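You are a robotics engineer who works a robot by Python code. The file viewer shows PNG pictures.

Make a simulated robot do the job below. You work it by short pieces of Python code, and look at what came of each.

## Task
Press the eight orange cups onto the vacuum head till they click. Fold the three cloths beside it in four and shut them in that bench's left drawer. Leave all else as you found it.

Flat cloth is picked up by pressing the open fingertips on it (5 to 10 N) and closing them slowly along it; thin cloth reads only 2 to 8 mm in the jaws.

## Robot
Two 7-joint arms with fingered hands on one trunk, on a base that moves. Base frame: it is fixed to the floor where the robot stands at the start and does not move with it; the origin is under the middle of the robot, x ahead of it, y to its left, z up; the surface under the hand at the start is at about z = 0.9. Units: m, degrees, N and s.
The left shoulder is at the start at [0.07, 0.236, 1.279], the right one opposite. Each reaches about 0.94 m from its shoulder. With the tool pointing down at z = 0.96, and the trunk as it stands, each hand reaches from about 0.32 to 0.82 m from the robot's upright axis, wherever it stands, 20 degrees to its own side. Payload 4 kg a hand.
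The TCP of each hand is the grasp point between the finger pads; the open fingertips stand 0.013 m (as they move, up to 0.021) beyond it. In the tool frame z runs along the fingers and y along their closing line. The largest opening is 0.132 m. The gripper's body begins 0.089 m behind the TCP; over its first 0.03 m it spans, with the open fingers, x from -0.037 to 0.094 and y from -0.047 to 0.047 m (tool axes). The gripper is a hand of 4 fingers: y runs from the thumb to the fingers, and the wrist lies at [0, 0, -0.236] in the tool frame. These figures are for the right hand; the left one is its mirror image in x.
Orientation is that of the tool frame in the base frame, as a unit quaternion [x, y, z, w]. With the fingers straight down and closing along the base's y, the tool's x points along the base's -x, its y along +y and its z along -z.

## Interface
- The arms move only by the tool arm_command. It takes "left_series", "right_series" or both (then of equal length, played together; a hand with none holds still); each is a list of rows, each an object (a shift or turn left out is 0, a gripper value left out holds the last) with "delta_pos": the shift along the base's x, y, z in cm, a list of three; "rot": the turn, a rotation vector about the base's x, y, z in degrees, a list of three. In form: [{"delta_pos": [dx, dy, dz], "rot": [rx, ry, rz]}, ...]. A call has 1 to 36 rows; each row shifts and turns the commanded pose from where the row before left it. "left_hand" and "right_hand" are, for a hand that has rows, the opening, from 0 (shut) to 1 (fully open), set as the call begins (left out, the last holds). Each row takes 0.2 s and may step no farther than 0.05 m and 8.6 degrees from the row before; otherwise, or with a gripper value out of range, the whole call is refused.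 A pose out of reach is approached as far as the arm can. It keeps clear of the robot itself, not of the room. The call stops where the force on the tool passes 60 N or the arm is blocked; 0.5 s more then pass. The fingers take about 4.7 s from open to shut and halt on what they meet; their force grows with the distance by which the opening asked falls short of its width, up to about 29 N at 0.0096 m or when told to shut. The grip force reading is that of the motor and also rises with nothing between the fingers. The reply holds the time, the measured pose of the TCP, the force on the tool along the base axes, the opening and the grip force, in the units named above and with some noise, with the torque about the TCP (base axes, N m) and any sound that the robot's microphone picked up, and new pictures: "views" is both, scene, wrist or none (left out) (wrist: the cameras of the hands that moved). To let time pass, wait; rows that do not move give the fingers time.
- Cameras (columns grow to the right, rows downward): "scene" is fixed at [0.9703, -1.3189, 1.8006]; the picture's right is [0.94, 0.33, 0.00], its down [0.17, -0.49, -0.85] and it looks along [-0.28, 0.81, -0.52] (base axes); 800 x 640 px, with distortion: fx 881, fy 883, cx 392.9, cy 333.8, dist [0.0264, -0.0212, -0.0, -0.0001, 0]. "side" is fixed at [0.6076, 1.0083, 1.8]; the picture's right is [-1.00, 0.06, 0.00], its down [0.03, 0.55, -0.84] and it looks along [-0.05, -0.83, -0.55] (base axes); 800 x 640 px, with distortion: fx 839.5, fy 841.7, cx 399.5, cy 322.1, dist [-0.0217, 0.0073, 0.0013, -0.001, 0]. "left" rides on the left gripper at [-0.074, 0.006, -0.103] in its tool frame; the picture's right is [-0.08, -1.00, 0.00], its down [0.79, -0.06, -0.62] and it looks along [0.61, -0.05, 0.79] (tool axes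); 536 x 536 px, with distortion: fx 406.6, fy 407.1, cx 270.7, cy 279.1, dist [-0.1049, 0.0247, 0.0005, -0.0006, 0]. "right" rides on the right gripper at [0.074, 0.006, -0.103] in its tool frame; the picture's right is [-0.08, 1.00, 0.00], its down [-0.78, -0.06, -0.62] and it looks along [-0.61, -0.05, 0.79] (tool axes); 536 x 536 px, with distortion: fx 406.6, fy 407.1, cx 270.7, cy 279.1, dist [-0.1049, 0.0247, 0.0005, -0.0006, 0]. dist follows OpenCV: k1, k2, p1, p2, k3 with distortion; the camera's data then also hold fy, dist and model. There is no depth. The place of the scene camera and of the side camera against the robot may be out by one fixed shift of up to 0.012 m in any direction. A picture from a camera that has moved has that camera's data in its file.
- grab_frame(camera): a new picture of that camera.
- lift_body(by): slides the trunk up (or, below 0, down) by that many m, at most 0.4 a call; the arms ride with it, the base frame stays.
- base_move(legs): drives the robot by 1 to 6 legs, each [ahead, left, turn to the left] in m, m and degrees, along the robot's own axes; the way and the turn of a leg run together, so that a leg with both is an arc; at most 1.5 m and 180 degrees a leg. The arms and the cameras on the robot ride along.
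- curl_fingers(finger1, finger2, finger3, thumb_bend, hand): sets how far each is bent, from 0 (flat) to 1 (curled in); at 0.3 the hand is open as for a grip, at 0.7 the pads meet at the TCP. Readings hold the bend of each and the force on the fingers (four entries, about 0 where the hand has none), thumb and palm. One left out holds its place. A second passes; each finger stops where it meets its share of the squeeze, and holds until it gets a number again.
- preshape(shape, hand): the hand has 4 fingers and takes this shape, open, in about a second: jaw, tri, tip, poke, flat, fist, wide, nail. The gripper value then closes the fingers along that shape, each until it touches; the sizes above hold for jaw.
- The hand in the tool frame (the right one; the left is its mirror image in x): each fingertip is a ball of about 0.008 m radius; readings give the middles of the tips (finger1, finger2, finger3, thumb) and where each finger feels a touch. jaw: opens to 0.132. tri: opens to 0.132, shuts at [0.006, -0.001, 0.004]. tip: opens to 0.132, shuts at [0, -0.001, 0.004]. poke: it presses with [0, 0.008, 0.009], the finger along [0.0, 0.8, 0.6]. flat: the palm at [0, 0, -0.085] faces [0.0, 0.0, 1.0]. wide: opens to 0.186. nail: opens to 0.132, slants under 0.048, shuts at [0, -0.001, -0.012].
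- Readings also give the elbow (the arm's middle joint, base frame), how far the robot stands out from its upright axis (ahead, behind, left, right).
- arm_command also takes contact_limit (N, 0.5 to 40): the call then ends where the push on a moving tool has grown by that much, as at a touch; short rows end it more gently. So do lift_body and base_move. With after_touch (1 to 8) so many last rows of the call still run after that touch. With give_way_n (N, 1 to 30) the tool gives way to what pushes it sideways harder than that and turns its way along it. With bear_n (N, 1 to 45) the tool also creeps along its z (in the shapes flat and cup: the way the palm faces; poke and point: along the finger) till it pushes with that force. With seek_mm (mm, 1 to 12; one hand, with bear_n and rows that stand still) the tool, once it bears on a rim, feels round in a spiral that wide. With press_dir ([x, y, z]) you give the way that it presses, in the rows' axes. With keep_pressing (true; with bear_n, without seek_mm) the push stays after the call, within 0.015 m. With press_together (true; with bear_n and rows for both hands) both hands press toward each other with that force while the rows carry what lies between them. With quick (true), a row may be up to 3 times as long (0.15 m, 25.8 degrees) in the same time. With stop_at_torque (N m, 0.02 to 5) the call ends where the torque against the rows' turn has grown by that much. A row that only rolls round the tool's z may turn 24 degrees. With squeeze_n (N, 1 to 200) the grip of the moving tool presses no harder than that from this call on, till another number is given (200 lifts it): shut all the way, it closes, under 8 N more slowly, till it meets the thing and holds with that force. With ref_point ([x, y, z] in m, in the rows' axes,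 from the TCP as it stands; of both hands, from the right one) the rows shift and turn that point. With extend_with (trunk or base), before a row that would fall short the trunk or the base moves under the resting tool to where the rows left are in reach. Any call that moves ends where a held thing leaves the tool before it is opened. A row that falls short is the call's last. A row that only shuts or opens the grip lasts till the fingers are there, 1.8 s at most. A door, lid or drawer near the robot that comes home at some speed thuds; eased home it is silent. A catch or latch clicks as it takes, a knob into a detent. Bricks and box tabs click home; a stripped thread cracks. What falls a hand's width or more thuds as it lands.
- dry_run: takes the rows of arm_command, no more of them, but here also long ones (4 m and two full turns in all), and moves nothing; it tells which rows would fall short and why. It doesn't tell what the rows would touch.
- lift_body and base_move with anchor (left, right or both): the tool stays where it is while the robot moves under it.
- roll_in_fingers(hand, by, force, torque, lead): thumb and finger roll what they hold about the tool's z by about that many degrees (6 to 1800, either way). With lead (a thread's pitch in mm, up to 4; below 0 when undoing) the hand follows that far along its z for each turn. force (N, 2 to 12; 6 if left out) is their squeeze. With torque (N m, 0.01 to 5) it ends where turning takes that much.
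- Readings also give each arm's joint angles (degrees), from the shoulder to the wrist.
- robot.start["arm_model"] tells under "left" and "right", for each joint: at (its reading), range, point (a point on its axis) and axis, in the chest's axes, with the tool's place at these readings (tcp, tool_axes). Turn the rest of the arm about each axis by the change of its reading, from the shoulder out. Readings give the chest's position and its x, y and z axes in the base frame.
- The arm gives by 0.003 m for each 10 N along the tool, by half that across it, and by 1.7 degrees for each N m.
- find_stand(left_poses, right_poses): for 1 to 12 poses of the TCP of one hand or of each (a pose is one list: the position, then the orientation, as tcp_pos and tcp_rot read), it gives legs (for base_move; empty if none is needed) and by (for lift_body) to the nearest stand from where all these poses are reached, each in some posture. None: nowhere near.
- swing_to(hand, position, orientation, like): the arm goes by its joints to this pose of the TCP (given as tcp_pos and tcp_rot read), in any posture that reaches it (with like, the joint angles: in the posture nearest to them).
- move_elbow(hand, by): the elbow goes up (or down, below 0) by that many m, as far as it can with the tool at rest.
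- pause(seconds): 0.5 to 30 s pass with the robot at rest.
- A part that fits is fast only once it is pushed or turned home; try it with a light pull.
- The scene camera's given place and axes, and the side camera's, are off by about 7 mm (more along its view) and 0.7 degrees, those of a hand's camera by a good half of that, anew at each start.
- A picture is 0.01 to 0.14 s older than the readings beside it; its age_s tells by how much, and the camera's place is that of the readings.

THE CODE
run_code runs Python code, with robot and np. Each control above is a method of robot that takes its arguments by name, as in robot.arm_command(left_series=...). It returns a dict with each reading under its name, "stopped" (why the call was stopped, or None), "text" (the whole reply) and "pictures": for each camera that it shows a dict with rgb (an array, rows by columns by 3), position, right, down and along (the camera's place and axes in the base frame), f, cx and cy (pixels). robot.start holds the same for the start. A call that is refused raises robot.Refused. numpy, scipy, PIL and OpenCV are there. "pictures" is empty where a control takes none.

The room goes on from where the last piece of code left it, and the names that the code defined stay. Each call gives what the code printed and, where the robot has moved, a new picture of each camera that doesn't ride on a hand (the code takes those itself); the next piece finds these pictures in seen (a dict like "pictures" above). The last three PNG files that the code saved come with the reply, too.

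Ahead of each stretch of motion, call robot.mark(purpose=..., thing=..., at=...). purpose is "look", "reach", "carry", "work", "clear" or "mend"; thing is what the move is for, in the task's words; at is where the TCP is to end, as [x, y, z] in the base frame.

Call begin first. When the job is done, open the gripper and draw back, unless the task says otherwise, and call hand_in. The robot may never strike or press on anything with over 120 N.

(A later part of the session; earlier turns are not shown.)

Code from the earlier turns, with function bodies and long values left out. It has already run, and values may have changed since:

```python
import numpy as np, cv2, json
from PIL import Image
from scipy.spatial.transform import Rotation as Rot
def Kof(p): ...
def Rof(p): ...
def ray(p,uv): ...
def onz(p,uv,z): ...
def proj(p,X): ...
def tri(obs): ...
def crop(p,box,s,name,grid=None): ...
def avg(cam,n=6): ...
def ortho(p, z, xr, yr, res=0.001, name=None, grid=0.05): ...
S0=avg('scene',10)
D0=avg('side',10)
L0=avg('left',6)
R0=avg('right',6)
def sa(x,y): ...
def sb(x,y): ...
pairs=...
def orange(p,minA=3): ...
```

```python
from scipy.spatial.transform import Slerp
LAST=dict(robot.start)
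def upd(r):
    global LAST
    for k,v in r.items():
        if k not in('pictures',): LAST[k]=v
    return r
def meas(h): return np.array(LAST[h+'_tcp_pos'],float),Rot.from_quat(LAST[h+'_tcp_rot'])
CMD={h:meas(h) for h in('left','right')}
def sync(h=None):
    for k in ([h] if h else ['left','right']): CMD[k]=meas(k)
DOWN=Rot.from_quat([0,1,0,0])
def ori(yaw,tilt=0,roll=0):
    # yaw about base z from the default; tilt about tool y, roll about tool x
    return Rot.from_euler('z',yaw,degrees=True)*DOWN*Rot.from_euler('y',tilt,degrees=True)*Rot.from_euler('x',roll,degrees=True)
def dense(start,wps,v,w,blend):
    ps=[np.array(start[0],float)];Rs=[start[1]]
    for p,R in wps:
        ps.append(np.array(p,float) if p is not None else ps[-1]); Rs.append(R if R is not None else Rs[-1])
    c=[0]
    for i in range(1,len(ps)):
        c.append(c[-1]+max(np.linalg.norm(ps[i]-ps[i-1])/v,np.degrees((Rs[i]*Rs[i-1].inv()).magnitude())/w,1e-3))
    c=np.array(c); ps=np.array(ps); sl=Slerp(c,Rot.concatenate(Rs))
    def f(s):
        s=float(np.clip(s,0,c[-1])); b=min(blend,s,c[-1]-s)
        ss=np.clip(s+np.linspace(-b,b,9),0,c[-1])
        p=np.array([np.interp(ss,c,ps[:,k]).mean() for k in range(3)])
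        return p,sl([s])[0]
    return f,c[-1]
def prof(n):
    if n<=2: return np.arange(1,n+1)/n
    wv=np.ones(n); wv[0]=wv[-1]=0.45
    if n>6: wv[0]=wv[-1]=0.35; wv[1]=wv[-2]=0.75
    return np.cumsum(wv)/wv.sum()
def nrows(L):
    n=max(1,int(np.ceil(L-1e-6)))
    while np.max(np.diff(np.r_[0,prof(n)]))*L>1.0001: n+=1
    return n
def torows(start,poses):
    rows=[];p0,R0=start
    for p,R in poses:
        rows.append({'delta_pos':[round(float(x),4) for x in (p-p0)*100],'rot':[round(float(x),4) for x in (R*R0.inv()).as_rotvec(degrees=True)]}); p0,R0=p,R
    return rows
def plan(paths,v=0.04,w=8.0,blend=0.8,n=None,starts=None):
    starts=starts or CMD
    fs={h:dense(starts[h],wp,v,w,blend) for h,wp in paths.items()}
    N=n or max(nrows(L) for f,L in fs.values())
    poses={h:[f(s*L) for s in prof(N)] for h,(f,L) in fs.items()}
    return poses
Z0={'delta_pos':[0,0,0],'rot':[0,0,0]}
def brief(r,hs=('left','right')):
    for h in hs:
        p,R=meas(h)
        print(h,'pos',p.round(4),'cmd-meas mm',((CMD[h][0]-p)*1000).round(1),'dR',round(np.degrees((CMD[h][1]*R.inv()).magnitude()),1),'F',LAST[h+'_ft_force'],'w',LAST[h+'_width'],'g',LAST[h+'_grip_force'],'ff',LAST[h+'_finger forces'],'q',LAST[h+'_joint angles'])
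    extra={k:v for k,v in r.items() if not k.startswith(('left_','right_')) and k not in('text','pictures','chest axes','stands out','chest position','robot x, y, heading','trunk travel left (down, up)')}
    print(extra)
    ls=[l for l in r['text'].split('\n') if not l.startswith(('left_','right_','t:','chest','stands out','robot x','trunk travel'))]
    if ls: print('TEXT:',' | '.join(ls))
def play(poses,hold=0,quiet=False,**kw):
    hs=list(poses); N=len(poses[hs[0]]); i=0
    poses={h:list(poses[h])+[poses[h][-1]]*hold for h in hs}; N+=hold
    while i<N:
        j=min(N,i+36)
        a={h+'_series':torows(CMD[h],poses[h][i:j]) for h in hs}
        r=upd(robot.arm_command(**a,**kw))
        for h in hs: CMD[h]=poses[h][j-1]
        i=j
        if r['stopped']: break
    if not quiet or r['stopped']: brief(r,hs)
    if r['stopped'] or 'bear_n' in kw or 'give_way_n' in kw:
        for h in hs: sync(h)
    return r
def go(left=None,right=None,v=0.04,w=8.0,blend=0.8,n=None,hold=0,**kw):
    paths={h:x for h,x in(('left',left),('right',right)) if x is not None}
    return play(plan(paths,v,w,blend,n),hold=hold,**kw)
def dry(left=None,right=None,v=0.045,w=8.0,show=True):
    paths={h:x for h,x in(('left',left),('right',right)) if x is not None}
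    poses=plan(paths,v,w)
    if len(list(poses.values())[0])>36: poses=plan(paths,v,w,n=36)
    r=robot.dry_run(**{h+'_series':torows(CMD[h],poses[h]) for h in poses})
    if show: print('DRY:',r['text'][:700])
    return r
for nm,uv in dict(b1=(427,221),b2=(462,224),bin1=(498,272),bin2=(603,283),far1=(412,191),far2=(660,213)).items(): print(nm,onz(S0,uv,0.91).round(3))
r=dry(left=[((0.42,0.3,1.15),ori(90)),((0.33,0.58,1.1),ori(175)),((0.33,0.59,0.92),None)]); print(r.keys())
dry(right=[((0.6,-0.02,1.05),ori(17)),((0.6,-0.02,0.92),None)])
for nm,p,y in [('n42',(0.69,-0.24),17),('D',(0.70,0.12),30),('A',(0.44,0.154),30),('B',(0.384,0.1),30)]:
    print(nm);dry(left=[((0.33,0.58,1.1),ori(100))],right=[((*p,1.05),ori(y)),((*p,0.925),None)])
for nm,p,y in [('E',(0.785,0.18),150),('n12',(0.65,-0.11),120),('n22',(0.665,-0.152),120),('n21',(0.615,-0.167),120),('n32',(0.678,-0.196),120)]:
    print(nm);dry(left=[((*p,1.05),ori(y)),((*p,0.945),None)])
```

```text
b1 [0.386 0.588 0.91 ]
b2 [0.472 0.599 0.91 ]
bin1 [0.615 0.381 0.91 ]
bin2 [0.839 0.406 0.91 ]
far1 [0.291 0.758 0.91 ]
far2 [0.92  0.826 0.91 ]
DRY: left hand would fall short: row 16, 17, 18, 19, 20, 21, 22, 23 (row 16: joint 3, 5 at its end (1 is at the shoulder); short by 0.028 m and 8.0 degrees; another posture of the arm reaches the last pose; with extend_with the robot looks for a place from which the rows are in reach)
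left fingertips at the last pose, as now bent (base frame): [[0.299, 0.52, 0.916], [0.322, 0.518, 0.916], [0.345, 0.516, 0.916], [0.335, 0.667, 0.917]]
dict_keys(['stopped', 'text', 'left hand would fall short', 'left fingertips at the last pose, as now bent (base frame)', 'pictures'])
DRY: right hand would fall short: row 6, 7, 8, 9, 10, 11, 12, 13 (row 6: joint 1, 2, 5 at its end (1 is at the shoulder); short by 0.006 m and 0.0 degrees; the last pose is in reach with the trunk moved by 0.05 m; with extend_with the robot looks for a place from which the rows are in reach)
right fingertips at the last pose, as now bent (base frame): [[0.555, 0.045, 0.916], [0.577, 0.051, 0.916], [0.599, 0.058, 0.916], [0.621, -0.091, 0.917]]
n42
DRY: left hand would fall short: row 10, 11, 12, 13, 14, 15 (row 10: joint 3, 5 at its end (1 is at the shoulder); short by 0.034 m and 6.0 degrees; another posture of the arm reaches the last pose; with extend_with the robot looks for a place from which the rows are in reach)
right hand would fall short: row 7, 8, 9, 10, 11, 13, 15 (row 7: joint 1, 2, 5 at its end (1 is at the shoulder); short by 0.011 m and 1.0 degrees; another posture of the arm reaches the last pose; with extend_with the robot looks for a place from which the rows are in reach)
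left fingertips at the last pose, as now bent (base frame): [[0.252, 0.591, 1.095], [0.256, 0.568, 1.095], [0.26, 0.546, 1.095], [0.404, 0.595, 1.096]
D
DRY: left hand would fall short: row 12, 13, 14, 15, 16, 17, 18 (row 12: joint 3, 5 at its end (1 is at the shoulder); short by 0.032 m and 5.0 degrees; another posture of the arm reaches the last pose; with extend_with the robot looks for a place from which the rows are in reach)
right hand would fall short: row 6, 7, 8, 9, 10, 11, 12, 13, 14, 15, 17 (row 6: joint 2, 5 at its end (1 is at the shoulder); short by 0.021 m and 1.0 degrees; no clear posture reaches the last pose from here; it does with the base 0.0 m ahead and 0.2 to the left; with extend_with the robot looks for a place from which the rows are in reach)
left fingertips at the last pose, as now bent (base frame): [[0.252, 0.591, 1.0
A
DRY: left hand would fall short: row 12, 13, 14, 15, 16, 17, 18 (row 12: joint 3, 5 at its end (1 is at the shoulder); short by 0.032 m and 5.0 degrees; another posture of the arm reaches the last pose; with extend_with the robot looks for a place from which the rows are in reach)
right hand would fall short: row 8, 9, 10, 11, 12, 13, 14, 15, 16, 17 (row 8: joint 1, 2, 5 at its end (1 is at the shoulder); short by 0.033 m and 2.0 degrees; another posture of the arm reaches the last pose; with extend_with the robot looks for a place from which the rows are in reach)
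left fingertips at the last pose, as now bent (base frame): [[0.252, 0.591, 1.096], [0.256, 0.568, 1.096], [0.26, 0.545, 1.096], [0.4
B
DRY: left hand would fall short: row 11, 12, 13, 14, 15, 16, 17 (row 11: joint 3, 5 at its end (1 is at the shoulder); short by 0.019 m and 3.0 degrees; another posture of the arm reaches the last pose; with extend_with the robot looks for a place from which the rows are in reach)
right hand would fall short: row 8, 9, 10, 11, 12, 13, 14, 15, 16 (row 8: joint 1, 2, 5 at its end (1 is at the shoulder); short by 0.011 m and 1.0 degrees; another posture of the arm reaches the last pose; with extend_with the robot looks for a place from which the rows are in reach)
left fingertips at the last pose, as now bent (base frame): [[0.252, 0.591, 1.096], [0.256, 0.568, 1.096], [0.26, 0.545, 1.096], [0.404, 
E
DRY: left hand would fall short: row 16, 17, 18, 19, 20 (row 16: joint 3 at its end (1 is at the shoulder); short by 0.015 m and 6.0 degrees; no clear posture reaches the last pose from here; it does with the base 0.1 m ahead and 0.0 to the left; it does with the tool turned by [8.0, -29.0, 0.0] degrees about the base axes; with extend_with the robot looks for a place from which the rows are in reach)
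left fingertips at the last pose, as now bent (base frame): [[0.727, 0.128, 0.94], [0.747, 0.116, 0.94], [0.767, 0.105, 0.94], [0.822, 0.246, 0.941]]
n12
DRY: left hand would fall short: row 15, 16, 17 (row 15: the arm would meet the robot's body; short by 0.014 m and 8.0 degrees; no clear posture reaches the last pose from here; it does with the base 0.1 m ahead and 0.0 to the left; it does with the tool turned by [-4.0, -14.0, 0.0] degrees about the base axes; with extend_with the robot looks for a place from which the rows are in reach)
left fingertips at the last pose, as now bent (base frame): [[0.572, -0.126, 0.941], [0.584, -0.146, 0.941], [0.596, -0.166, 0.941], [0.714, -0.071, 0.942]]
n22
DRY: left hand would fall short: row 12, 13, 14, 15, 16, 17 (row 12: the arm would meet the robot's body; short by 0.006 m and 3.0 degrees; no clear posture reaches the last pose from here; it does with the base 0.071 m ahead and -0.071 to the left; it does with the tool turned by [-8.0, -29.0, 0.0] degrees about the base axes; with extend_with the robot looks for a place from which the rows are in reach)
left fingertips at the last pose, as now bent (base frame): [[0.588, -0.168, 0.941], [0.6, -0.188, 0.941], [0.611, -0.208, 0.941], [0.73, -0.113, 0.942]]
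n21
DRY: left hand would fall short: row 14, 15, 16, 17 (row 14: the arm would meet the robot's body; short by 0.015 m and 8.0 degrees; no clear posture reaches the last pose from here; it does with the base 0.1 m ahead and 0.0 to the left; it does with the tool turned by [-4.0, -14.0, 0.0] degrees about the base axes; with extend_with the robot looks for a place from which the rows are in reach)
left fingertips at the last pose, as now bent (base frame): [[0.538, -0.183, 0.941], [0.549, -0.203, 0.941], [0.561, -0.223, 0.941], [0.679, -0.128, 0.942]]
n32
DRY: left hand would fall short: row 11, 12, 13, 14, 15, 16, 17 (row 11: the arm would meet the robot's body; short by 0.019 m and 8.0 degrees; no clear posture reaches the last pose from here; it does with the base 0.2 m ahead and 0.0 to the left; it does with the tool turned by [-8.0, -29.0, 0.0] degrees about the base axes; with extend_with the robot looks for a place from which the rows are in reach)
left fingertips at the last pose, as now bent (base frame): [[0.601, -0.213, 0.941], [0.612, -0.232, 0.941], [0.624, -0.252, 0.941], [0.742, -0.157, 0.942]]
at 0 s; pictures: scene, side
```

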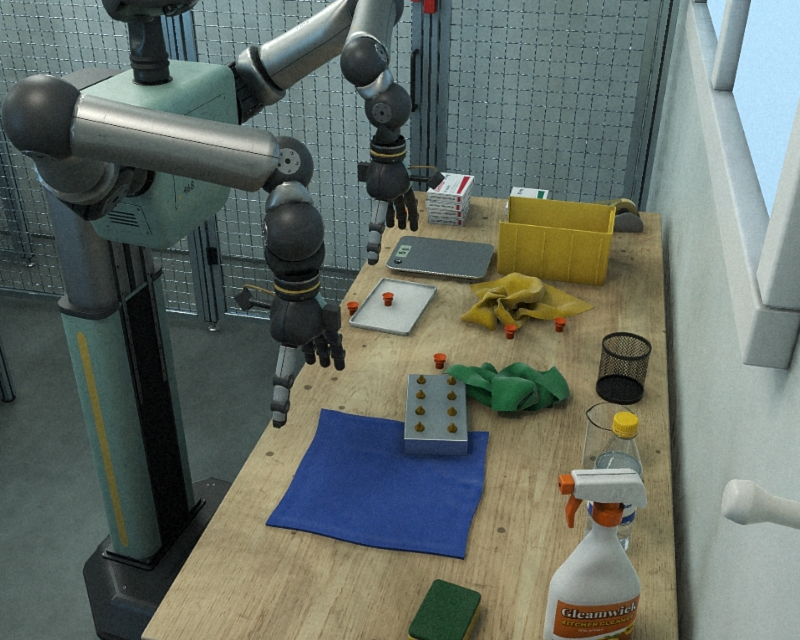

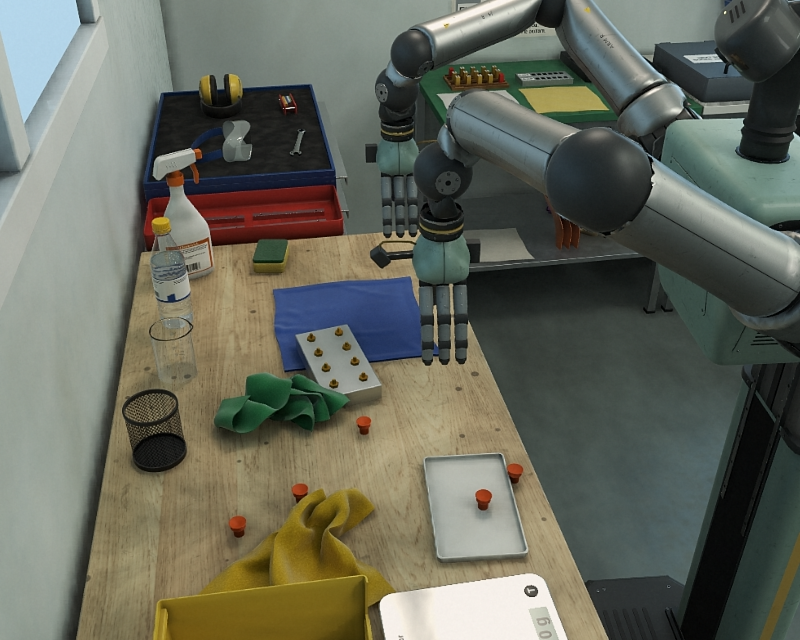

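```python
from scipy.optimize import least_squares
AM=robot.start['arm_model']
def rodr(a,t):
    K=np.array([[0,-a[2],a[1]],[a[2],0,-a[0]],[-a[1],a[0],0]]); return np.eye(3)+np.sin(t)*K+(1-np.cos(t))*K@K
AX={h:[np.array(a)/np.linalg.norm(a) for a in AM[h]['axis']] for h in AM}
def fk(h,q,full=False):
    m=AM[h]; R=np.eye(3);t=np.zeros(3);pts=[];axs=[]
    for i in range(7):
        p=np.array(m['point'][i]); pts.append(R@p+t); axs.append(R@AX[h][i])
        Ri=rodr(AX[h][i],np.radians(q[i]-m['at'][i])); t=t+R@(p-Ri@p); R=R@Ri
    P_=R@np.array(m['tcp'])+t; RR=R@np.array(m['tool_axes']).T
    return (P_,RR,np.array(pts),np.array(axs)) if full else (P_,RR)
LIM={h:np.array(AM[h]['range']) for h in AM}
def iks(h,p,R,q0,it=60,center=0.0):
    q=np.array(q0,float);lo,hi=LIM[h].T; Rm=R.as_matrix()
    for k in range(it):
        P_,RR,pts,axs=fk(h,q,True)
        e=np.r_[p-P_,0.3*Rot.from_matrix(Rm@RR.T).as_rotvec()]
        J=np.vstack([np.cross(axs,P_-pts).T,0.3*axs.T])
        act=np.ones(7)
        for _ in range(3):
            Ja=J*act; Ji=Ja.T@np.linalg.inv(Ja@Ja.T+1e-4*np.eye(6))
            dq=Ji@e
            if center and k<it-8:
                g=(1/(q-lo+3)**2-1/(hi-q+3)**2)*center*30; g=np.clip(g,-.1,.1)*act
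                dq=dq+(np.eye(7)-Ji@Ja)@g
            dq=np.degrees(dq); s=np.abs(dq).max()
            if s>15: dq*=15/s
            bad=((q+dq<lo)&(q<=lo+1e-6))|((q+dq>hi)&(q>=hi-1e-6))
            if not (bad&(act>0)).any(): break
            act[bad]=0
        q=np.clip(q+dq,lo,hi)
        if not center and np.linalg.norm(e)<1e-4: break
    P_,RR=fk(h,q); err=np.linalg.norm(np.r_[p-P_,0.3*Rot.from_matrix(Rm@RR.T).as_rotvec()])
    return q,err,np.minimum(q-lo,hi-q).min()
for h in AM: print(h,fk(h,AM[h]['at'])[0]+np.array(LAST['chest position']), fk(h,np.zeros(7),True)[2].round(3),fk(h,np.zeros(7),True)[3].round(2),fk(h,np.zeros(7))[0].round(3))
Q0={'left':[[123.8,13.2,-104.9,99.5,-77.9,30.8,-94.3],[60,60,-60,80,-50,30,0],[-34.7,132.3,29,98.9,-71.2,31.2,37.7]],
    'right':[[-34.7,132.3,29.4,98.9,-71.2,31.2,37.7],[60,60,-60,80,-50,30,0],[123.8,13.2,-104.9,99.5,-77.9,30.8,-94.3]]}
for h,yaw in(('right',0),):
  for zc in (1.28,1.37,1.45):
    print(h,zc)
    for x in (0.35,0.45,0.55,0.62,0.7,0.76):
        s=''
        for y in (0.2,0.1,0,-0.1,-0.24,-0.4,-0.55):
            best=max([iks(h,np.array([x,y,0.93-zc]),ori(yaw),q,40,1.0) for q in Q0[h][:2]],key=lambda t:(t[1]<0.002,t[2]))
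            s+=(f'{best[2]:4.0f}' if best[1]<0.002 else '   -')
        print(x,s)
```

```text
left [0.4836 0.0202 1.1282] [[ 0.066  0.164  0.   ]
 [ 0.065  0.237  0.   ]
 [ 0.066  0.237 -0.104]
 [ 0.098  0.237 -0.347]
 [ 0.068  0.237 -0.627]
 [ 0.068  0.236 -0.706]
 [ 0.068  0.236 -0.761]] [[ 0. -1.  0.]
 [ 1.  0.  0.]
 [-0.  0.  1.]
 [-0. -1.  0.]
 [ 1. -0.  0.]
 [-0. -1.  0.]
 [-0.  0.  1.]] [ 0.069  0.236 -0.942]
right [ 0.5109 -0.4129  1.1015] [[ 0.066 -0.16   0.001]
 [ 0.065 -0.234  0.001]
 [ 0.066 -0.234 -0.103]
 [ 0.098 -0.234 -0.346]
 [ 0.068 -0.235 -0.627]
 [ 0.068 -0.235 -0.705]
 [ 0.068 -0.235 -0.76 ]] [[ 0. -1.  0.]
 [-1.  0. -0.]
 [ 0. -0. -1.]
 [-0. -1.  0.]
 [-1.  0. -0.]
 [-0. -1.  0.]
 [ 0. -0. -1.]] [ 0.069 -0.235 -0.942]
right 1.28
0.35    0  15  22  12   6  14  29
0.45    0  15  22  21  16  19  26
0.55    -  10  20  20  17  11   7
0.62    -   -  15  18  17  12  13
0.7    -   -   -   6  15   0   -
0.76    -   -   -   -   -   -   -
right 1.37
0.35    0  14  21  20  14  15  32
0.45    -  15  21  20  17  11  12
0.55    -   9  18  19  17  15  15
0.62    -   -  10  14  16  15  10
0.7    -   -   -   -  10   -   -
0.76    -   -   -   -   -   -   -
right 1.45
0.35    0  15  20  20  18  22  28
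0.45    -  13  18  19  19  20  21
0.55    -   3  15  18  19  20  21
0.62    -   -   9  16  18  19   -
0.7    -   -   -   -   -   -   -
0.76    -   -   -   -   -   -   -
at 0 s; pictures: none, as the robot has not moved
```

```python
rng=np.random.default_rng(0)
def sols(h,p,R,chest,n=14):
    out=[]
    for k in range(n):
        q0=LIM[h][:,0]+(LIM[h][:,1]-LIM[h][:,0])*rng.uniform(.15,.85,7)
        q,e,m=iks(h,np.array(p)-chest,R,q0,70,1.0)
        if e<0.002 and not any(np.abs(q-o[0]).max()<20 for o in out): out.append((q,m,fk(h,q,True)[2][3]+chest))
    return sorted(out,key=lambda t:-t[1])
np.set_printoptions(suppress=True,linewidth=200)
for zc in (1.28,1.42):
  ch=np.array([0.004,-0.002,zc])
  for h,p,yaw in [('right',(0.6,-0.02,0.93),17),('right',(0.69,-0.24,0.96),17),('right',(0.44,0.15,0.93),40),('right',(0.5,-0.4,1.1),0),('left',(0.33,0.59,0.93),180),('left',(0.33,0.59,1.15),180),('left',(0.62,0.0,0.96),160),('left',(0.68,0.18,0.93),170)]:
    print(zc,h,p,yaw)
    for q,m,el in sols(h,p,ori(yaw),ch)[:4]: print('   ',q.round(0),round(m),el.round(2))
```

```text
1.28 right (0.6, -0.02, 0.93) 17
    [ 103.    2. -122.   70.  -64.   23.   53.] 20 [ 0.41 -0.22  1.34]
1.28 right (0.69, -0.24, 0.96) 17
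    [ 102.   15. -129.   50.  -68.   32.   20.] 16 [ 0.41 -0.3   1.33]
    [103. -14. 131.  51.  67.  33. 124.] 9 [ 0.41 -0.18  1.34]
    [  49.    1.   -3.   66.    8. -115. -113.] 0 [ 0.35 -0.24  1.08]
1.28 right (0.44, 0.15, 0.93) 40
    [ 105.  -16. -115.   82.  -62.   19.   60.] 7 [ 0.39 -0.11  1.35]
1.28 right (0.5, -0.4, 1.1) 0
    [-30. 136.  22. 104. -63.  33.  43.] 11 [ 0.22 -0.47  1.49]
    [136. -13. 128. 105.  54.  36.  92.] 10 [ 0.32 -0.18  1.51]
    [ 136.   56. -132.  100.  -84.   24.   37.] 0 [ 0.23 -0.51  1.42]
1.28 left (0.33, 0.59, 0.93) 180
    [116.  16. 117. 108.  50.  14.  57.] 30 [0.37 0.36 1.41]
    [ -5. 117. -33. 108. -46.  15.  17.] 30 [0.11 0.55 1.42]
1.28 left (0.33, 0.59, 1.15) 180
    [143.   6. 104. 108.  51.  43.  57.] 27 [0.28 0.3  1.55]
    [ 11. 135. -26. 106. -66.  39.  10.] 12 [0.05 0.49 1.52]
1.28 left (0.62, 0.0, 0.96) 160
    [ 105.   -4. -125.   62.  -65.   30.   48.] 19 [0.41 0.19 1.35]
1.28 left (0.68, 0.18, 0.93) 170
    [  99.   11. -127.   52.  -67.   28.   34.] 17 [0.41 0.28 1.32]
    [  45.   -3.   -7.   67.    8. -112. -100.] 3 [0.34 0.21 1.06]
    [100. -21. 130.  53.  65.  29. 135.] 2 [0.4  0.13 1.32]
1.42 right (0.6, -0.02, 0.93) 17
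    [  82.   -2. -117.   52.  -64.   10.   41.] 20 [ 0.41 -0.2   1.36]
    [  32.  -12.  -25.   64.   26.  -98. -106.] 11 [ 0.27 -0.15  1.15]
    [ 31. -12. -14.  64. -21. -98. -68.] 11 [ 0.27 -0.16  1.15]
    [ 34. -13.  -9.  60. -42. -98. -51.] 10 [ 0.28 -0.16  1.16]
1.42 right (0.69, -0.24, 0.96) 17
    [  84.    9. -127.   32.  -62.   28.   15.] 20 [ 0.41 -0.26  1.37]
    [ 57.   8.  -5.  29. -65. -81. -47.] 19 [ 0.38 -0.28  1.26]
    [ 84.  -8. 128.  32.  62.  28. 130.] 15 [ 0.41 -0.21  1.37]
1.42 right (0.44, 0.15, 0.93) 40
    [  19.  -18.  -45.   77.    8. -102.  -90.] 5 [ 0.19 -0.11  1.12]
    [  81.  -18. -116.   66.  -65.    2.   46.] 5 [ 0.39 -0.1   1.36]
1.42 right (0.5, -0.4, 1.1) 0
    [-48. 132.  24. 104. -53.  18.  46.] 15 [ 0.27 -0.49  1.56]
    [117. -13. 129. 104.  52.  19.  92.] 10 [ 0.38 -0.18  1.56]
    [ 113.   61. -123.  101.  -75.    8.   38.] 9 [ 0.25 -0.53  1.48]
1.42 left (0.33, 0.59, 0.93) 180
    [ 59.  90. -93.  94. -56.  -2.   3.] 28 [0.1  0.58 1.4 ]
    [-38.  96.  -3.  95. -49.   1.   8.] 28 [0.12 0.58 1.43]
    [ 32.  90. -66.  94. -56.  -2.   3.] 28 [0.1  0.58 1.4 ]
    [ -5.  90. -28.  94. -57.  -3.   3.] 27 [0.1  0.58 1.4 ]
1.42 left (0.33, 0.59, 1.15) 180
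    [138.  17. 120. 112.  32.  28.  49.] 27 [0.3  0.36 1.65]
    [  7. 122. -33. 110. -56.  22.  15.] 25 [0.08 0.54 1.59]
1.42 left (0.62, 0.0, 0.96) 160
    [  85.   -7. -120.   45.  -65.   17.   37.] 16 [0.41 0.17 1.38]
    [  36.  -14.  -19.   61.    0. -100.  -87.] 9 [0.29 0.14 1.17]
1.42 left (0.68, 0.18, 0.93) 170
    [ 44.  -1.  -0.  47. -32. -91. -67.] 22 [0.33 0.23 1.19]
    [ 41.  -3.  -4.  51.  -3. -93. -92.] 20 [0.32 0.21 1.18]
    [  81.    3. -128.   30.  -61.   27.   27.] 19 [0.41 0.23 1.35]
    [ 81. -13. 128.  31.  59.  28. 141.] 10 [0.41 0.18 1.35]
at 0 s; pictures: none, as the robot has not moved
```

```python
for dz in (0.06,0.1,0.14):
  for yaw in (150,180):
    print(dz,yaw)
    r=dry(left=[((0.40,0.40,1.14-dz),ori(yaw*0.75)),((0.33,0.58,1.04-dz),ori(yaw)),((0.33,0.59,0.92-dz),None)],show=False); print('  ',r['text'].split('\n')[0][:330])
ch=np.array([0.004,-0.002,1.38])
for p,yaw in [((0.384,0.10,1.05),10),((0.384,0.10,0.925),10),((0.45,-0.3,1.15),0)]:
    print(p)
    for q,m,el in sols('right',p,ori(yaw),ch)[:4]: print('   ',q.round(0),round(m),el.round(2))
```

```text
0.06 150
   left hand would fall short: row 16, 17, 18, 19, 20, 21 (row 16: joint 3, 5 at its end (1 is at the shoulder); short by 0.032 m and 7.0 degrees; another posture of the arm reaches the last pose; with extend_with the robot looks for a place from which the rows are in reach)
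0.06 180
   left hand would fall short: row 18, 19, 20, 21, 22, 23, 24 (row 18: joint 3, 5 at its end (1 is at the shoulder); short by 0.016 m and 4.0 degrees; another posture of the arm reaches the last pose; with extend_with the robot looks for a place from which the rows are in reach)
0.1 150
   left hand would fall short: row 16, 17, 18, 19, 20 (row 16: joint 3, 5 at its end (1 is at the shoulder); short by 0.011 m and 2.0 degrees; another posture of the arm reaches the last pose; with extend_with the robot looks for a place from which the rows are in reach)
0.1 180
   left hand would fall short: row 19, 20, 21, 22, 23 (row 19: joint 3, 5 at its end (1 is at the shoulder); short by 0.031 m and 7.0 degrees; another posture of the arm reaches the last pose; with extend_with the robot looks for a place from which the rows are in reach)
0.14 150
   left hand would fall short: row 17, 18, 19, 20 (row 17: joint 3, 5 at its end (1 is at the shoulder); short by 0.012 m and 2.0 degrees; another posture of the arm reaches the last pose; with extend_with the robot looks for a place from which the rows are in reach)
0.14 180
   left hand would fall short: row 20, 21, 22, 23 (row 20: joint 3, 5 at its end (1 is at the shoulder); short by 0.029 m and 6.0 degrees; another posture of the arm reaches the last pose; with extend_with the robot looks for a place from which the rows are in reach)
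(0.384, 0.1, 1.05)
    [ 110.   -8. -112.  103.  -62.   14.  100.] 15 [ 0.39 -0.16  1.48]
(0.384, 0.1, 0.925)
    [  88.   -9. -115.   92.  -65.   -2.   91.] 14 [ 0.41 -0.15  1.36]
    [  13.   -8.  -52.   98.   15. -113.  -61.] 2 [ 0.17 -0.16  1.05]
(0.45, -0.3, 1.15)
    [-37. 134.  34. 122. -62.  23.  64.] 13 [ 0.24 -0.47  1.57]
    [ 130.   54. -126.  120.  -77.   18.   61.] 7 [ 0.25 -0.5   1.51]
    [143. -23. 144. 123.  43.  27.  92.] 0 [ 0.29 -0.12  1.63]
at 0 s; pictures: scene, side
```

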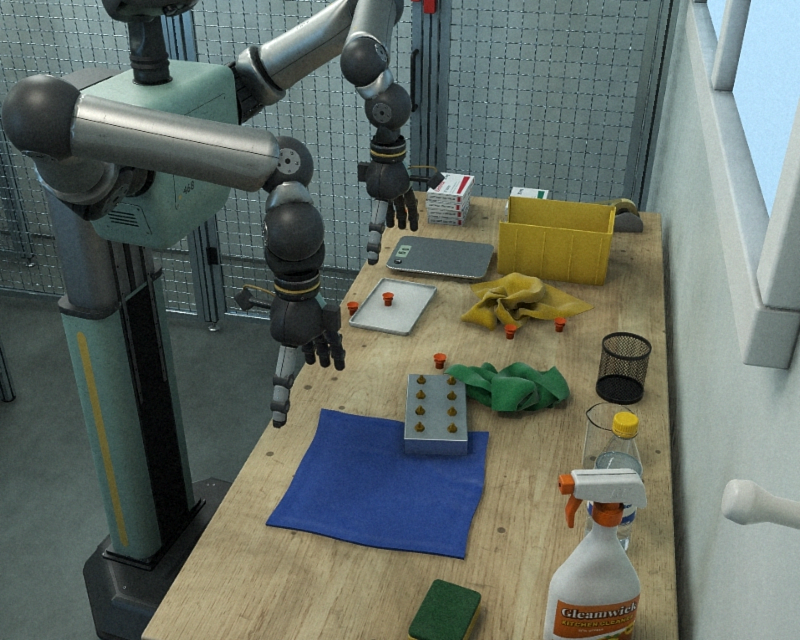

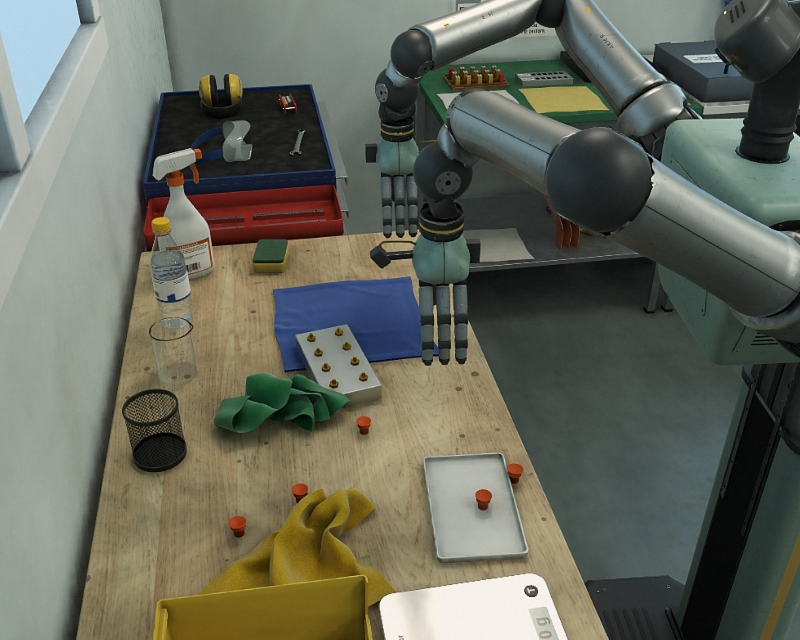

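```python
robot.mark(purpose='reach',thing='orange cup at the far left of the bench',at=[0.33,0.59,0.925])
r=upd(robot.lift_body(by=0.10)); sync(); brief(r)
r=upd(robot.preshape(shape='tip',hand='left')); brief(r,['left']); print(LAST['left_fingertips'],LAST['left_bend'])
for tgt,yaw in [((0.38,0.45,1.13),180),((0.38,0.42,1.12),180),((0.36,0.47,1.10),180),((0.40,0.45,1.12),180)]:
    r=dry(left=[((0.45,0.22,1.17),ori(90)),(tgt,ori(yaw))],show=False); print(tgt,r['text'].split('\n')[0][:330])
```

```text
left pos [0.4878 0.019  1.2237] cmd-meas mm [0. 0. 0.] dR 0.0 F [0.1, 0.0, 0.0] w 0.1317 g 0.0 ff [0.1, 0.0, 0.1, 0.1, 0.0, 0.1] q [123.7, 13.2, -104.9, 99.6, -77.9, 30.7, -94.2]
right pos [ 0.5147 -0.4139  1.1962] cmd-meas mm [0. 0. 0.] dR 0.0 F [-0.1, -0.1, -0.1] w 0.132 g 0.0 ff [0.0, 0.1, 0.0, 0.0, 0.0, 0.0] q [-34.8, 132.2, 29.5, 98.9, -71.3, 31.2, 37.7]
{'stopped': None, 't': 1.8}
left pos [0.4868 0.0191 1.2247] cmd-meas mm [ 1.  -0.1 -1. ] dR 0.1 F [-0.4, -0.1, -0.1] w 0.132 g 0.1 ff [0.0, 0.0, 0.1, 0.1, 0.0, 0.1] q [123.7, 13.2, -104.9, 99.6, -77.9, 30.8, -94.2]
{'stopped': None, 't': 2.7}
[[-0.023, 0.0998, -0.009], [0.0002, 0.0739, 0.0051], [0.0227, 0.0999, -0.0085], [0.0004, -0.0757, 0.0028]] [0.04, 0.3, 0.04, 0.24]
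(0.38, 0.45, 1.13) left hand would fall short: row 23, 24, 25 (row 23: joint 3, 5 at its end (1 is at the shoulder); short by 0.023 m and 8.0 degrees; another posture of the arm reaches the last pose; with extend_with the robot looks for a place from which the rows are in reach)
(0.38, 0.42, 1.12) left hand would fall short: row 24, 25 (row 24: joint 3, 5 at its end (1 is at the shoulder); short by 0.009 m and 3.0 degrees; another posture of the arm reaches the last pose; with extend_with the robot looks for a place from which the rows are in reach)
(0.36, 0.47, 1.1) left hand would fall short: row 22, 23, 24, 25 (row 22: joint 3, 5 at its end (1 is at the shoulder); short by 0.02 m and 6.0 degrees; another posture of the arm reaches the last pose; with extend_with the robot looks for a place from which the rows are in reach)
(0.4, 0.45, 1.12) left hand would fall short: row 24, 25 (row 24: joint 3, 5 at its end (1 is at the shoulder); short by 0.013 m and 5.0 degrees; another posture of the arm reaches the last pose; with extend_with the robot looks for a place from which the rows are in reach)
at 3 s; pictures: scene, side
```

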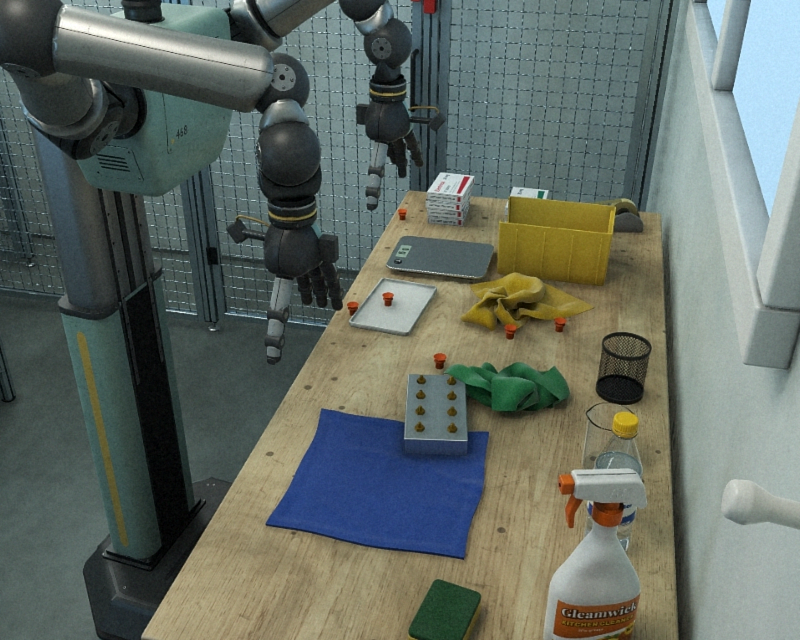

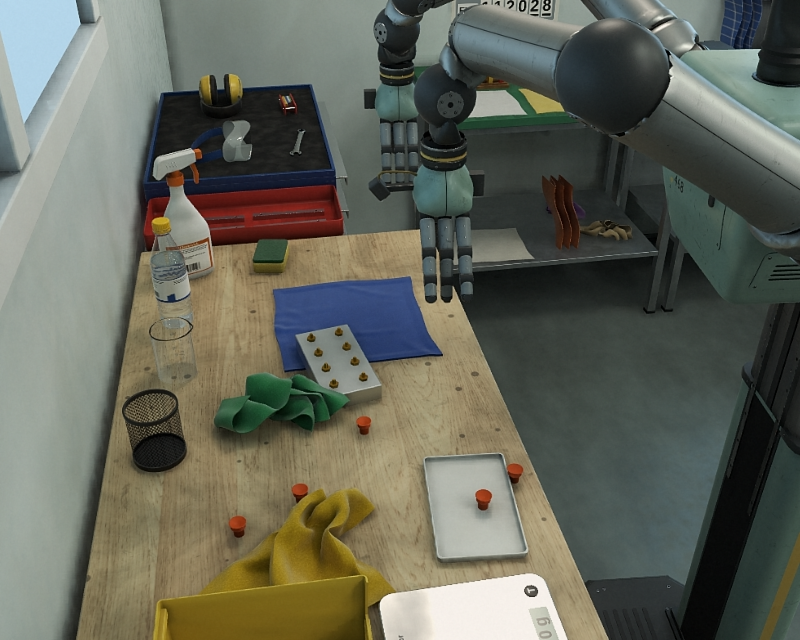

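```python
def chest():
    return np.array(LAST['chest position'],float),np.array(LAST['chest axes'],float).T
def tochest(p,R):
    c,Rc=chest(); Rc=Rot.from_matrix(Rc); return Rc.inv().apply(np.array(p)-c),Rc.inv()*R
def swingsim(h,q1,n=9):
    q0=np.array(LAST[h+'_joint angles']); c,Rc=chest()
    for s in np.linspace(0,1,n):
        P_,RR,pts,_=fk(h,q0+(np.array(q1)-q0)*s,True)
        print('   ',(Rc@P_+c).round(3),'z-axis',(Rc@RR[:,2]).round(2),'elbow',(Rc@pts[3]+c).round(2))
S1=avg('scene',6)
for c,s in orange(S1)[:3]: print(c,s,onz(S1,c,0.934).round(4))
for q0 in ([59,90,-93,94,-56,-2,3],[90,70,-110,100,-70,10,0]):
    p,R=tochest((0.33,0.57,1.10),ori(165)); q,e,m=iks('left',p,R,q0,80,1.0); print(q.round(0),e,m); swingsim('left',q)
    for z in (1.05,1.0,0.93):
        p,R=tochest((0.33,0.59,z),ori(165)); q,e,m=iks('left',p,R,q,80,0); print('     ',z,q.round(0),round(m))
```

```text
[428.8   5.6] [424   0  10  12 101] [-0.3468  2.9307  0.934 ]
[401.9 212.4] [399 210   7   6  37] [0.3287 0.5647 0.934 ]
[387.1 296.2] [383 293   9   8  49] [0.4371 0.1562 0.934 ]
[  7. 122. -33. 114. -56.  20.   3.] 3.0566107786317384e-16 25.437243017243844
    [0.483 0.02  1.227] z-axis [ 0.01  0.   -1.  ] elbow [0.36 0.29 1.56]
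    [0.477 0.027 1.192] z-axis [-0.15 -0.27 -0.95] elbow [0.38 0.36 1.48]
    [0.481 0.062 1.159] z-axis [-0.2  -0.49 -0.85] elbow [0.35 0.44 1.4 ]
    [0.483 0.125 1.118] z-axis [-0.15 -0.63 -0.77] elbow [0.3  0.5  1.35]
    [0.471 0.213 1.076] z-axis [-0.04 -0.67 -0.75] elbow [0.22 0.54 1.32]
    [0.439 0.316 1.043] z-axis [ 0.05 -0.6  -0.8 ] elbow [0.14 0.57 1.34]
    [0.393 0.419 1.035] z-axis [ 0.1  -0.45 -0.89] elbow [0.08 0.58 1.39]
    [0.351 0.509 1.057] z-axis [ 0.07 -0.24 -0.97] elbow [0.06 0.57 1.47]
    [0.33 0.57 1.1 ] z-axis [-0. -0. -1.] elbow [0.08 0.54 1.55]
      1.05 [  3. 116. -34. 109. -53.  15.   0.] 31
      1.0 [ -2. 110. -33. 106. -51.  10.  -1.] 33
      0.93 [ -9.  99. -28.  99. -52.   3.  -6.] 32
[  7. 122. -33. 114. -56.  20.   3.] 1.4098484609120877e-16 25.460924814110996
    [0.483 0.02  1.227] z-axis [ 0.01  0.   -1.  ] elbow [0.36 0.29 1.56]
    [0.477 0.027 1.192] z-axis [-0.15 -0.27 -0.95] elbow [0.38 0.36 1.48]
    [0.481 0.062 1.159] z-axis [-0.2  -0.49 -0.85] elbow [0.35 0.44 1.4 ]
    [0.483 0.125 1.119] z-axis [-0.15 -0.63 -0.77] elbow [0.3  0.5  1.35]
    [0.471 0.213 1.076] z-axis [-0.04 -0.67 -0.75] elbow [0.22 0.54 1.32]
    [0.439 0.316 1.044] z-axis [ 0.05 -0.6  -0.8 ] elbow [0.14 0.57 1.34]
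    [0.393 0.419 1.035] z-axis [ 0.1  -0.45 -0.89] elbow [0.08 0.58 1.39]
    [0.351 0.509 1.057] z-axis [ 0.07 -0.24 -0.97] elbow [0.06 0.57 1.47]
    [0.33 0.57 1.1 ] z-axis [-0. -0. -1.] elbow [0.08 0.54 1.55]
      1.05 [  3. 116. -34. 109. -53.  15.   0.] 31
      1.0 [ -2. 110. -33. 106. -51.  10.  -1.] 33
      0.93 [ -9.  99. -28.  99. -52.   3.  -6.] 32
at 3 s; pictures: none, as the robot has not moved
```

```python
def rel(p,base):
    # where a world point would lie for the present base if the base stood at 'base'
    bx,by,bh=base; cx,cy,ch_=LAST['robot x, y, heading']
    v=Rot.from_euler('z',ch_-bh,degrees=True).apply(np.array(p,float)-[bx,by,0]); return v+[cx,cy,0]
B1=(-0.018,0.203,5)
r=dry(left=[(rel((0.40,0.40,1.17),B1),ori(110-5)),(rel((0.325,0.545,1.10),B1),ori(165-5)),(rel((0.329,0.565,0.92),B1),None)],show=False); print(r['text'].split('\n')[0][:330])
B1=(-0.022,0.253,5)
r=dry(left=[(rel((0.40,0.40,1.17),B1),ori(110-5)),(rel((0.325,0.545,1.10),B1),ori(165-5)),(rel((0.329,0.565,0.92),B1),None)],show=False); print(r['text'].split('\n')[0][:330])
B1=(-0.026,0.303,5)
r=dry(left=[(rel((0.40,0.40,1.17),B1),ori(110-5)),(rel((0.325,0.545,1.10),B1),ori(165-5)),(rel((0.329,0.565,0.92),B1),None)],show=False); print(r['text'].split('\n')[0][:330])
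ortho(S1,0.22,(-0.5,0.6),(-0.6,0.6),0.002,'a.png',0.1); crop(S1,(40,420,280,640),4,'b.png',20)
```

```text
every row is in reach
every row is in reach
every row is in reach
at 3 s; pictures: scene, side, a.png, b.png
```

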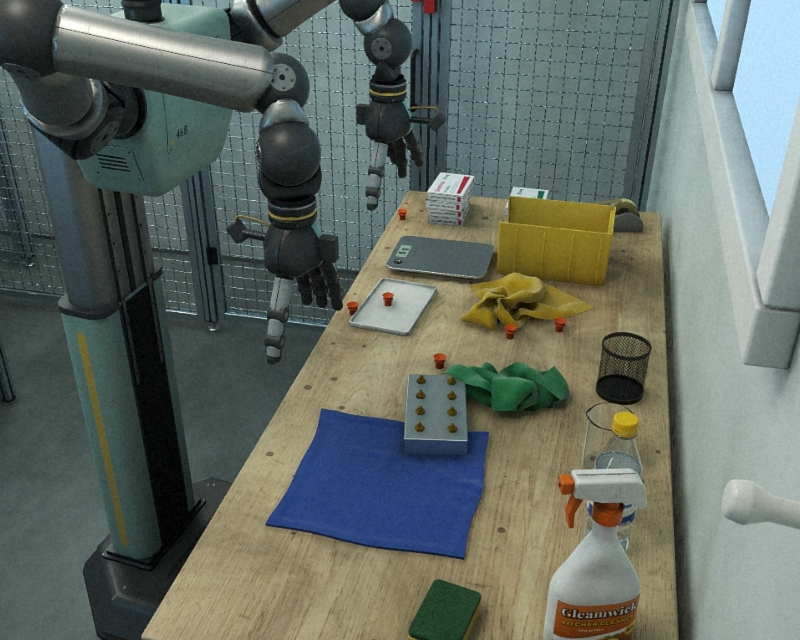

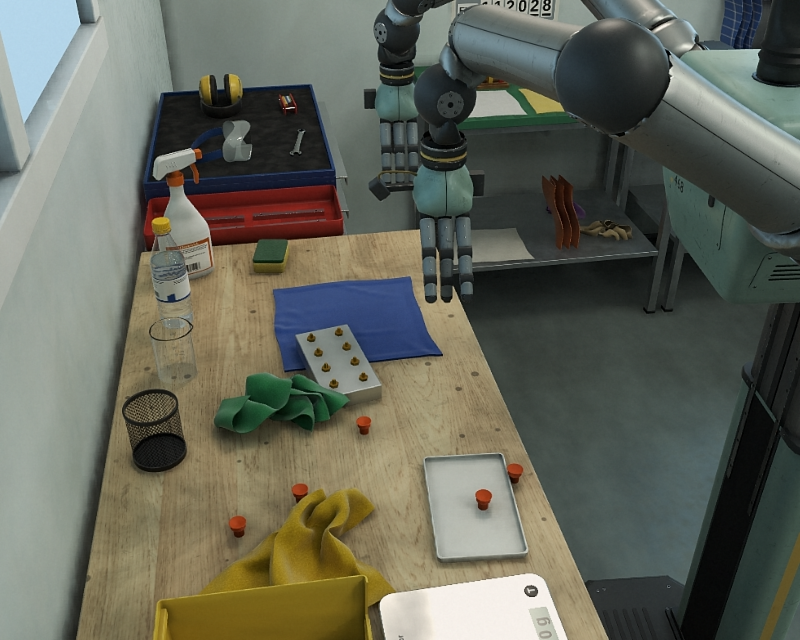

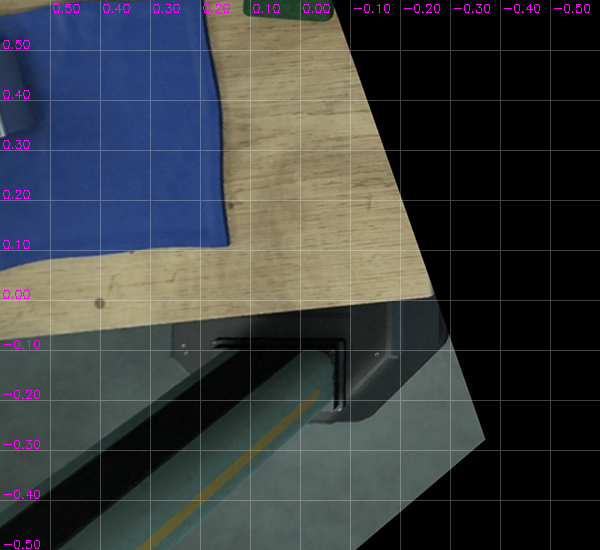

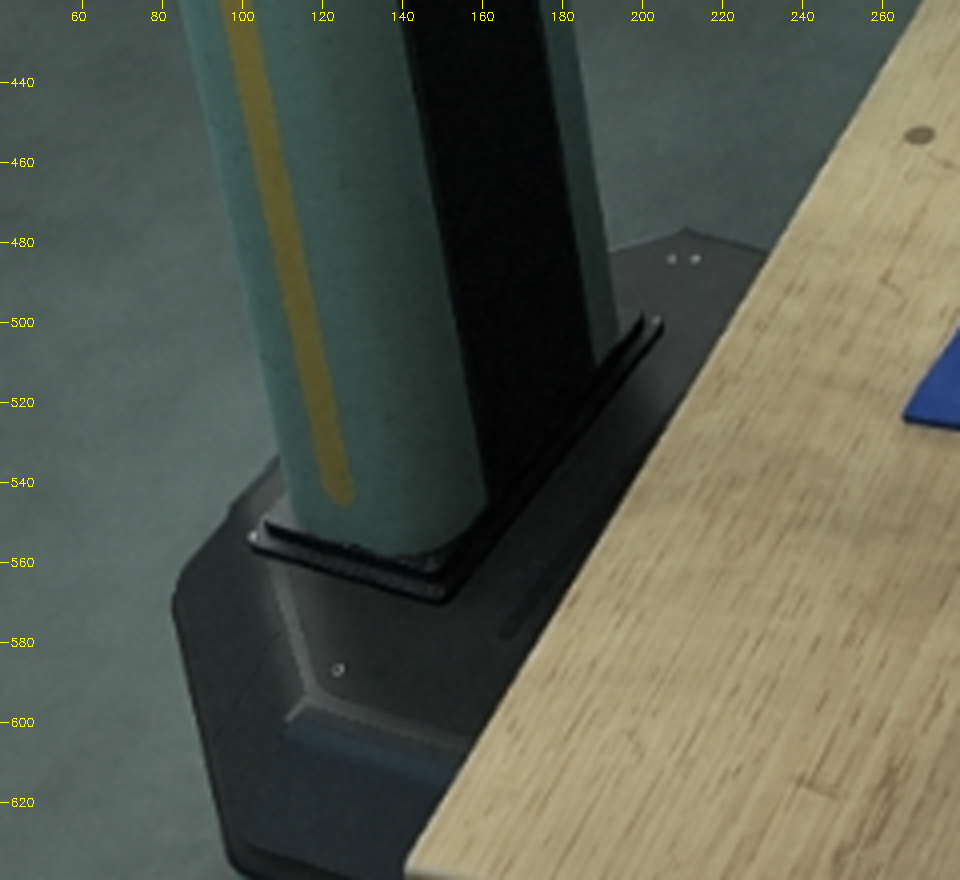

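```python
LOG=[]
def snap(cam,n=3,tag=''):
    p=avg(cam,n); p['cam']=cam; p['tag']=tag
    r=upd(robot.grab_frame(camera=cam)) 
    if cam in('left','right'):
        p['tcp']=meas(cam); p['tips']=LAST[cam+'_fingertips']; p['shape']=LAST[cam+'_shape']
    LOG.append(p); return p
L1=snap('left',3,'lifted');R1=snap('right',3,'lifted')
r=upd(robot.base_move(legs=[[-0.009,0.2,5]])); sync(); brief(r); print(LAST['robot x, y, heading'],LAST['chest position'])
L2=snap('left',3,'stepped');R2=snap('right',3,'stepped')
path=[((0.38,0.42,1.18),ori(110)),((0.32,0.53,1.11),ori(165))]
r=dry(left=path+[((0.329,0.565,0.92),None)],show=False); print(r['text'].split('\n')[0][:330])
if 'every row' in r['text']:
    go(left=path,left_hand=0.38)
    L3=snap('left',3,'F hover')
    Image.fromarray(np.hstack([L2['rgb'],R2['rgb']])).save('a.png'); crop(L3,(0,0,536,536),2,'b.png',50)
```

```text
left pos [0.4652 0.2654 1.2249] cmd-meas mm [0. 0. 0.] dR 0.0 F [0.2, 0.2, 0.3] w 0.132 g 0.0 ff [0.0, 0.1, 0.0, 0.0, 0.0, 0.0] q [123.7, 13.3, -104.9, 99.7, -77.9, 30.8, -94.2]
right pos [ 0.53   -0.164   1.1977] cmd-meas mm [0. 0. 0.] dR 0.0 F [0.3, 0.1, -0.3] w 0.132 g 0.1 ff [0.0, 0.0, 0.1, 0.0, 0.1, 0.0] q [-34.7, 132.2, 29.5, 98.9, -71.3, 31.2, 37.6]
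{'stopped': None, 't': 4.8}
[-0.0171, 0.2025, 5.2] [-0.0137, 0.2024, 1.3793]
every row is in reach
left pos [0.3195 0.5297 1.1099] cmd-meas mm [0.5 0.3 0.1] dR 0.3 F [-0.2, -0.6, 0.2] w 0.0507 g 0.1 ff [0.0, 0.0, 0.0, 0.0, 0.0, 0.0] q [130.9, 63.7, -127.8, 138.7, -77.2, 11.2, 50.4]
{'stopped': None, 't': 10.2, "left joints allow a turn about the tool's z of": [220.0, -120.0]}
TEXT: left joints allow a turn about the tool's z of: [220.0, -120.0]
at 10 s; pictures: scene, side, a.png, b.png
```

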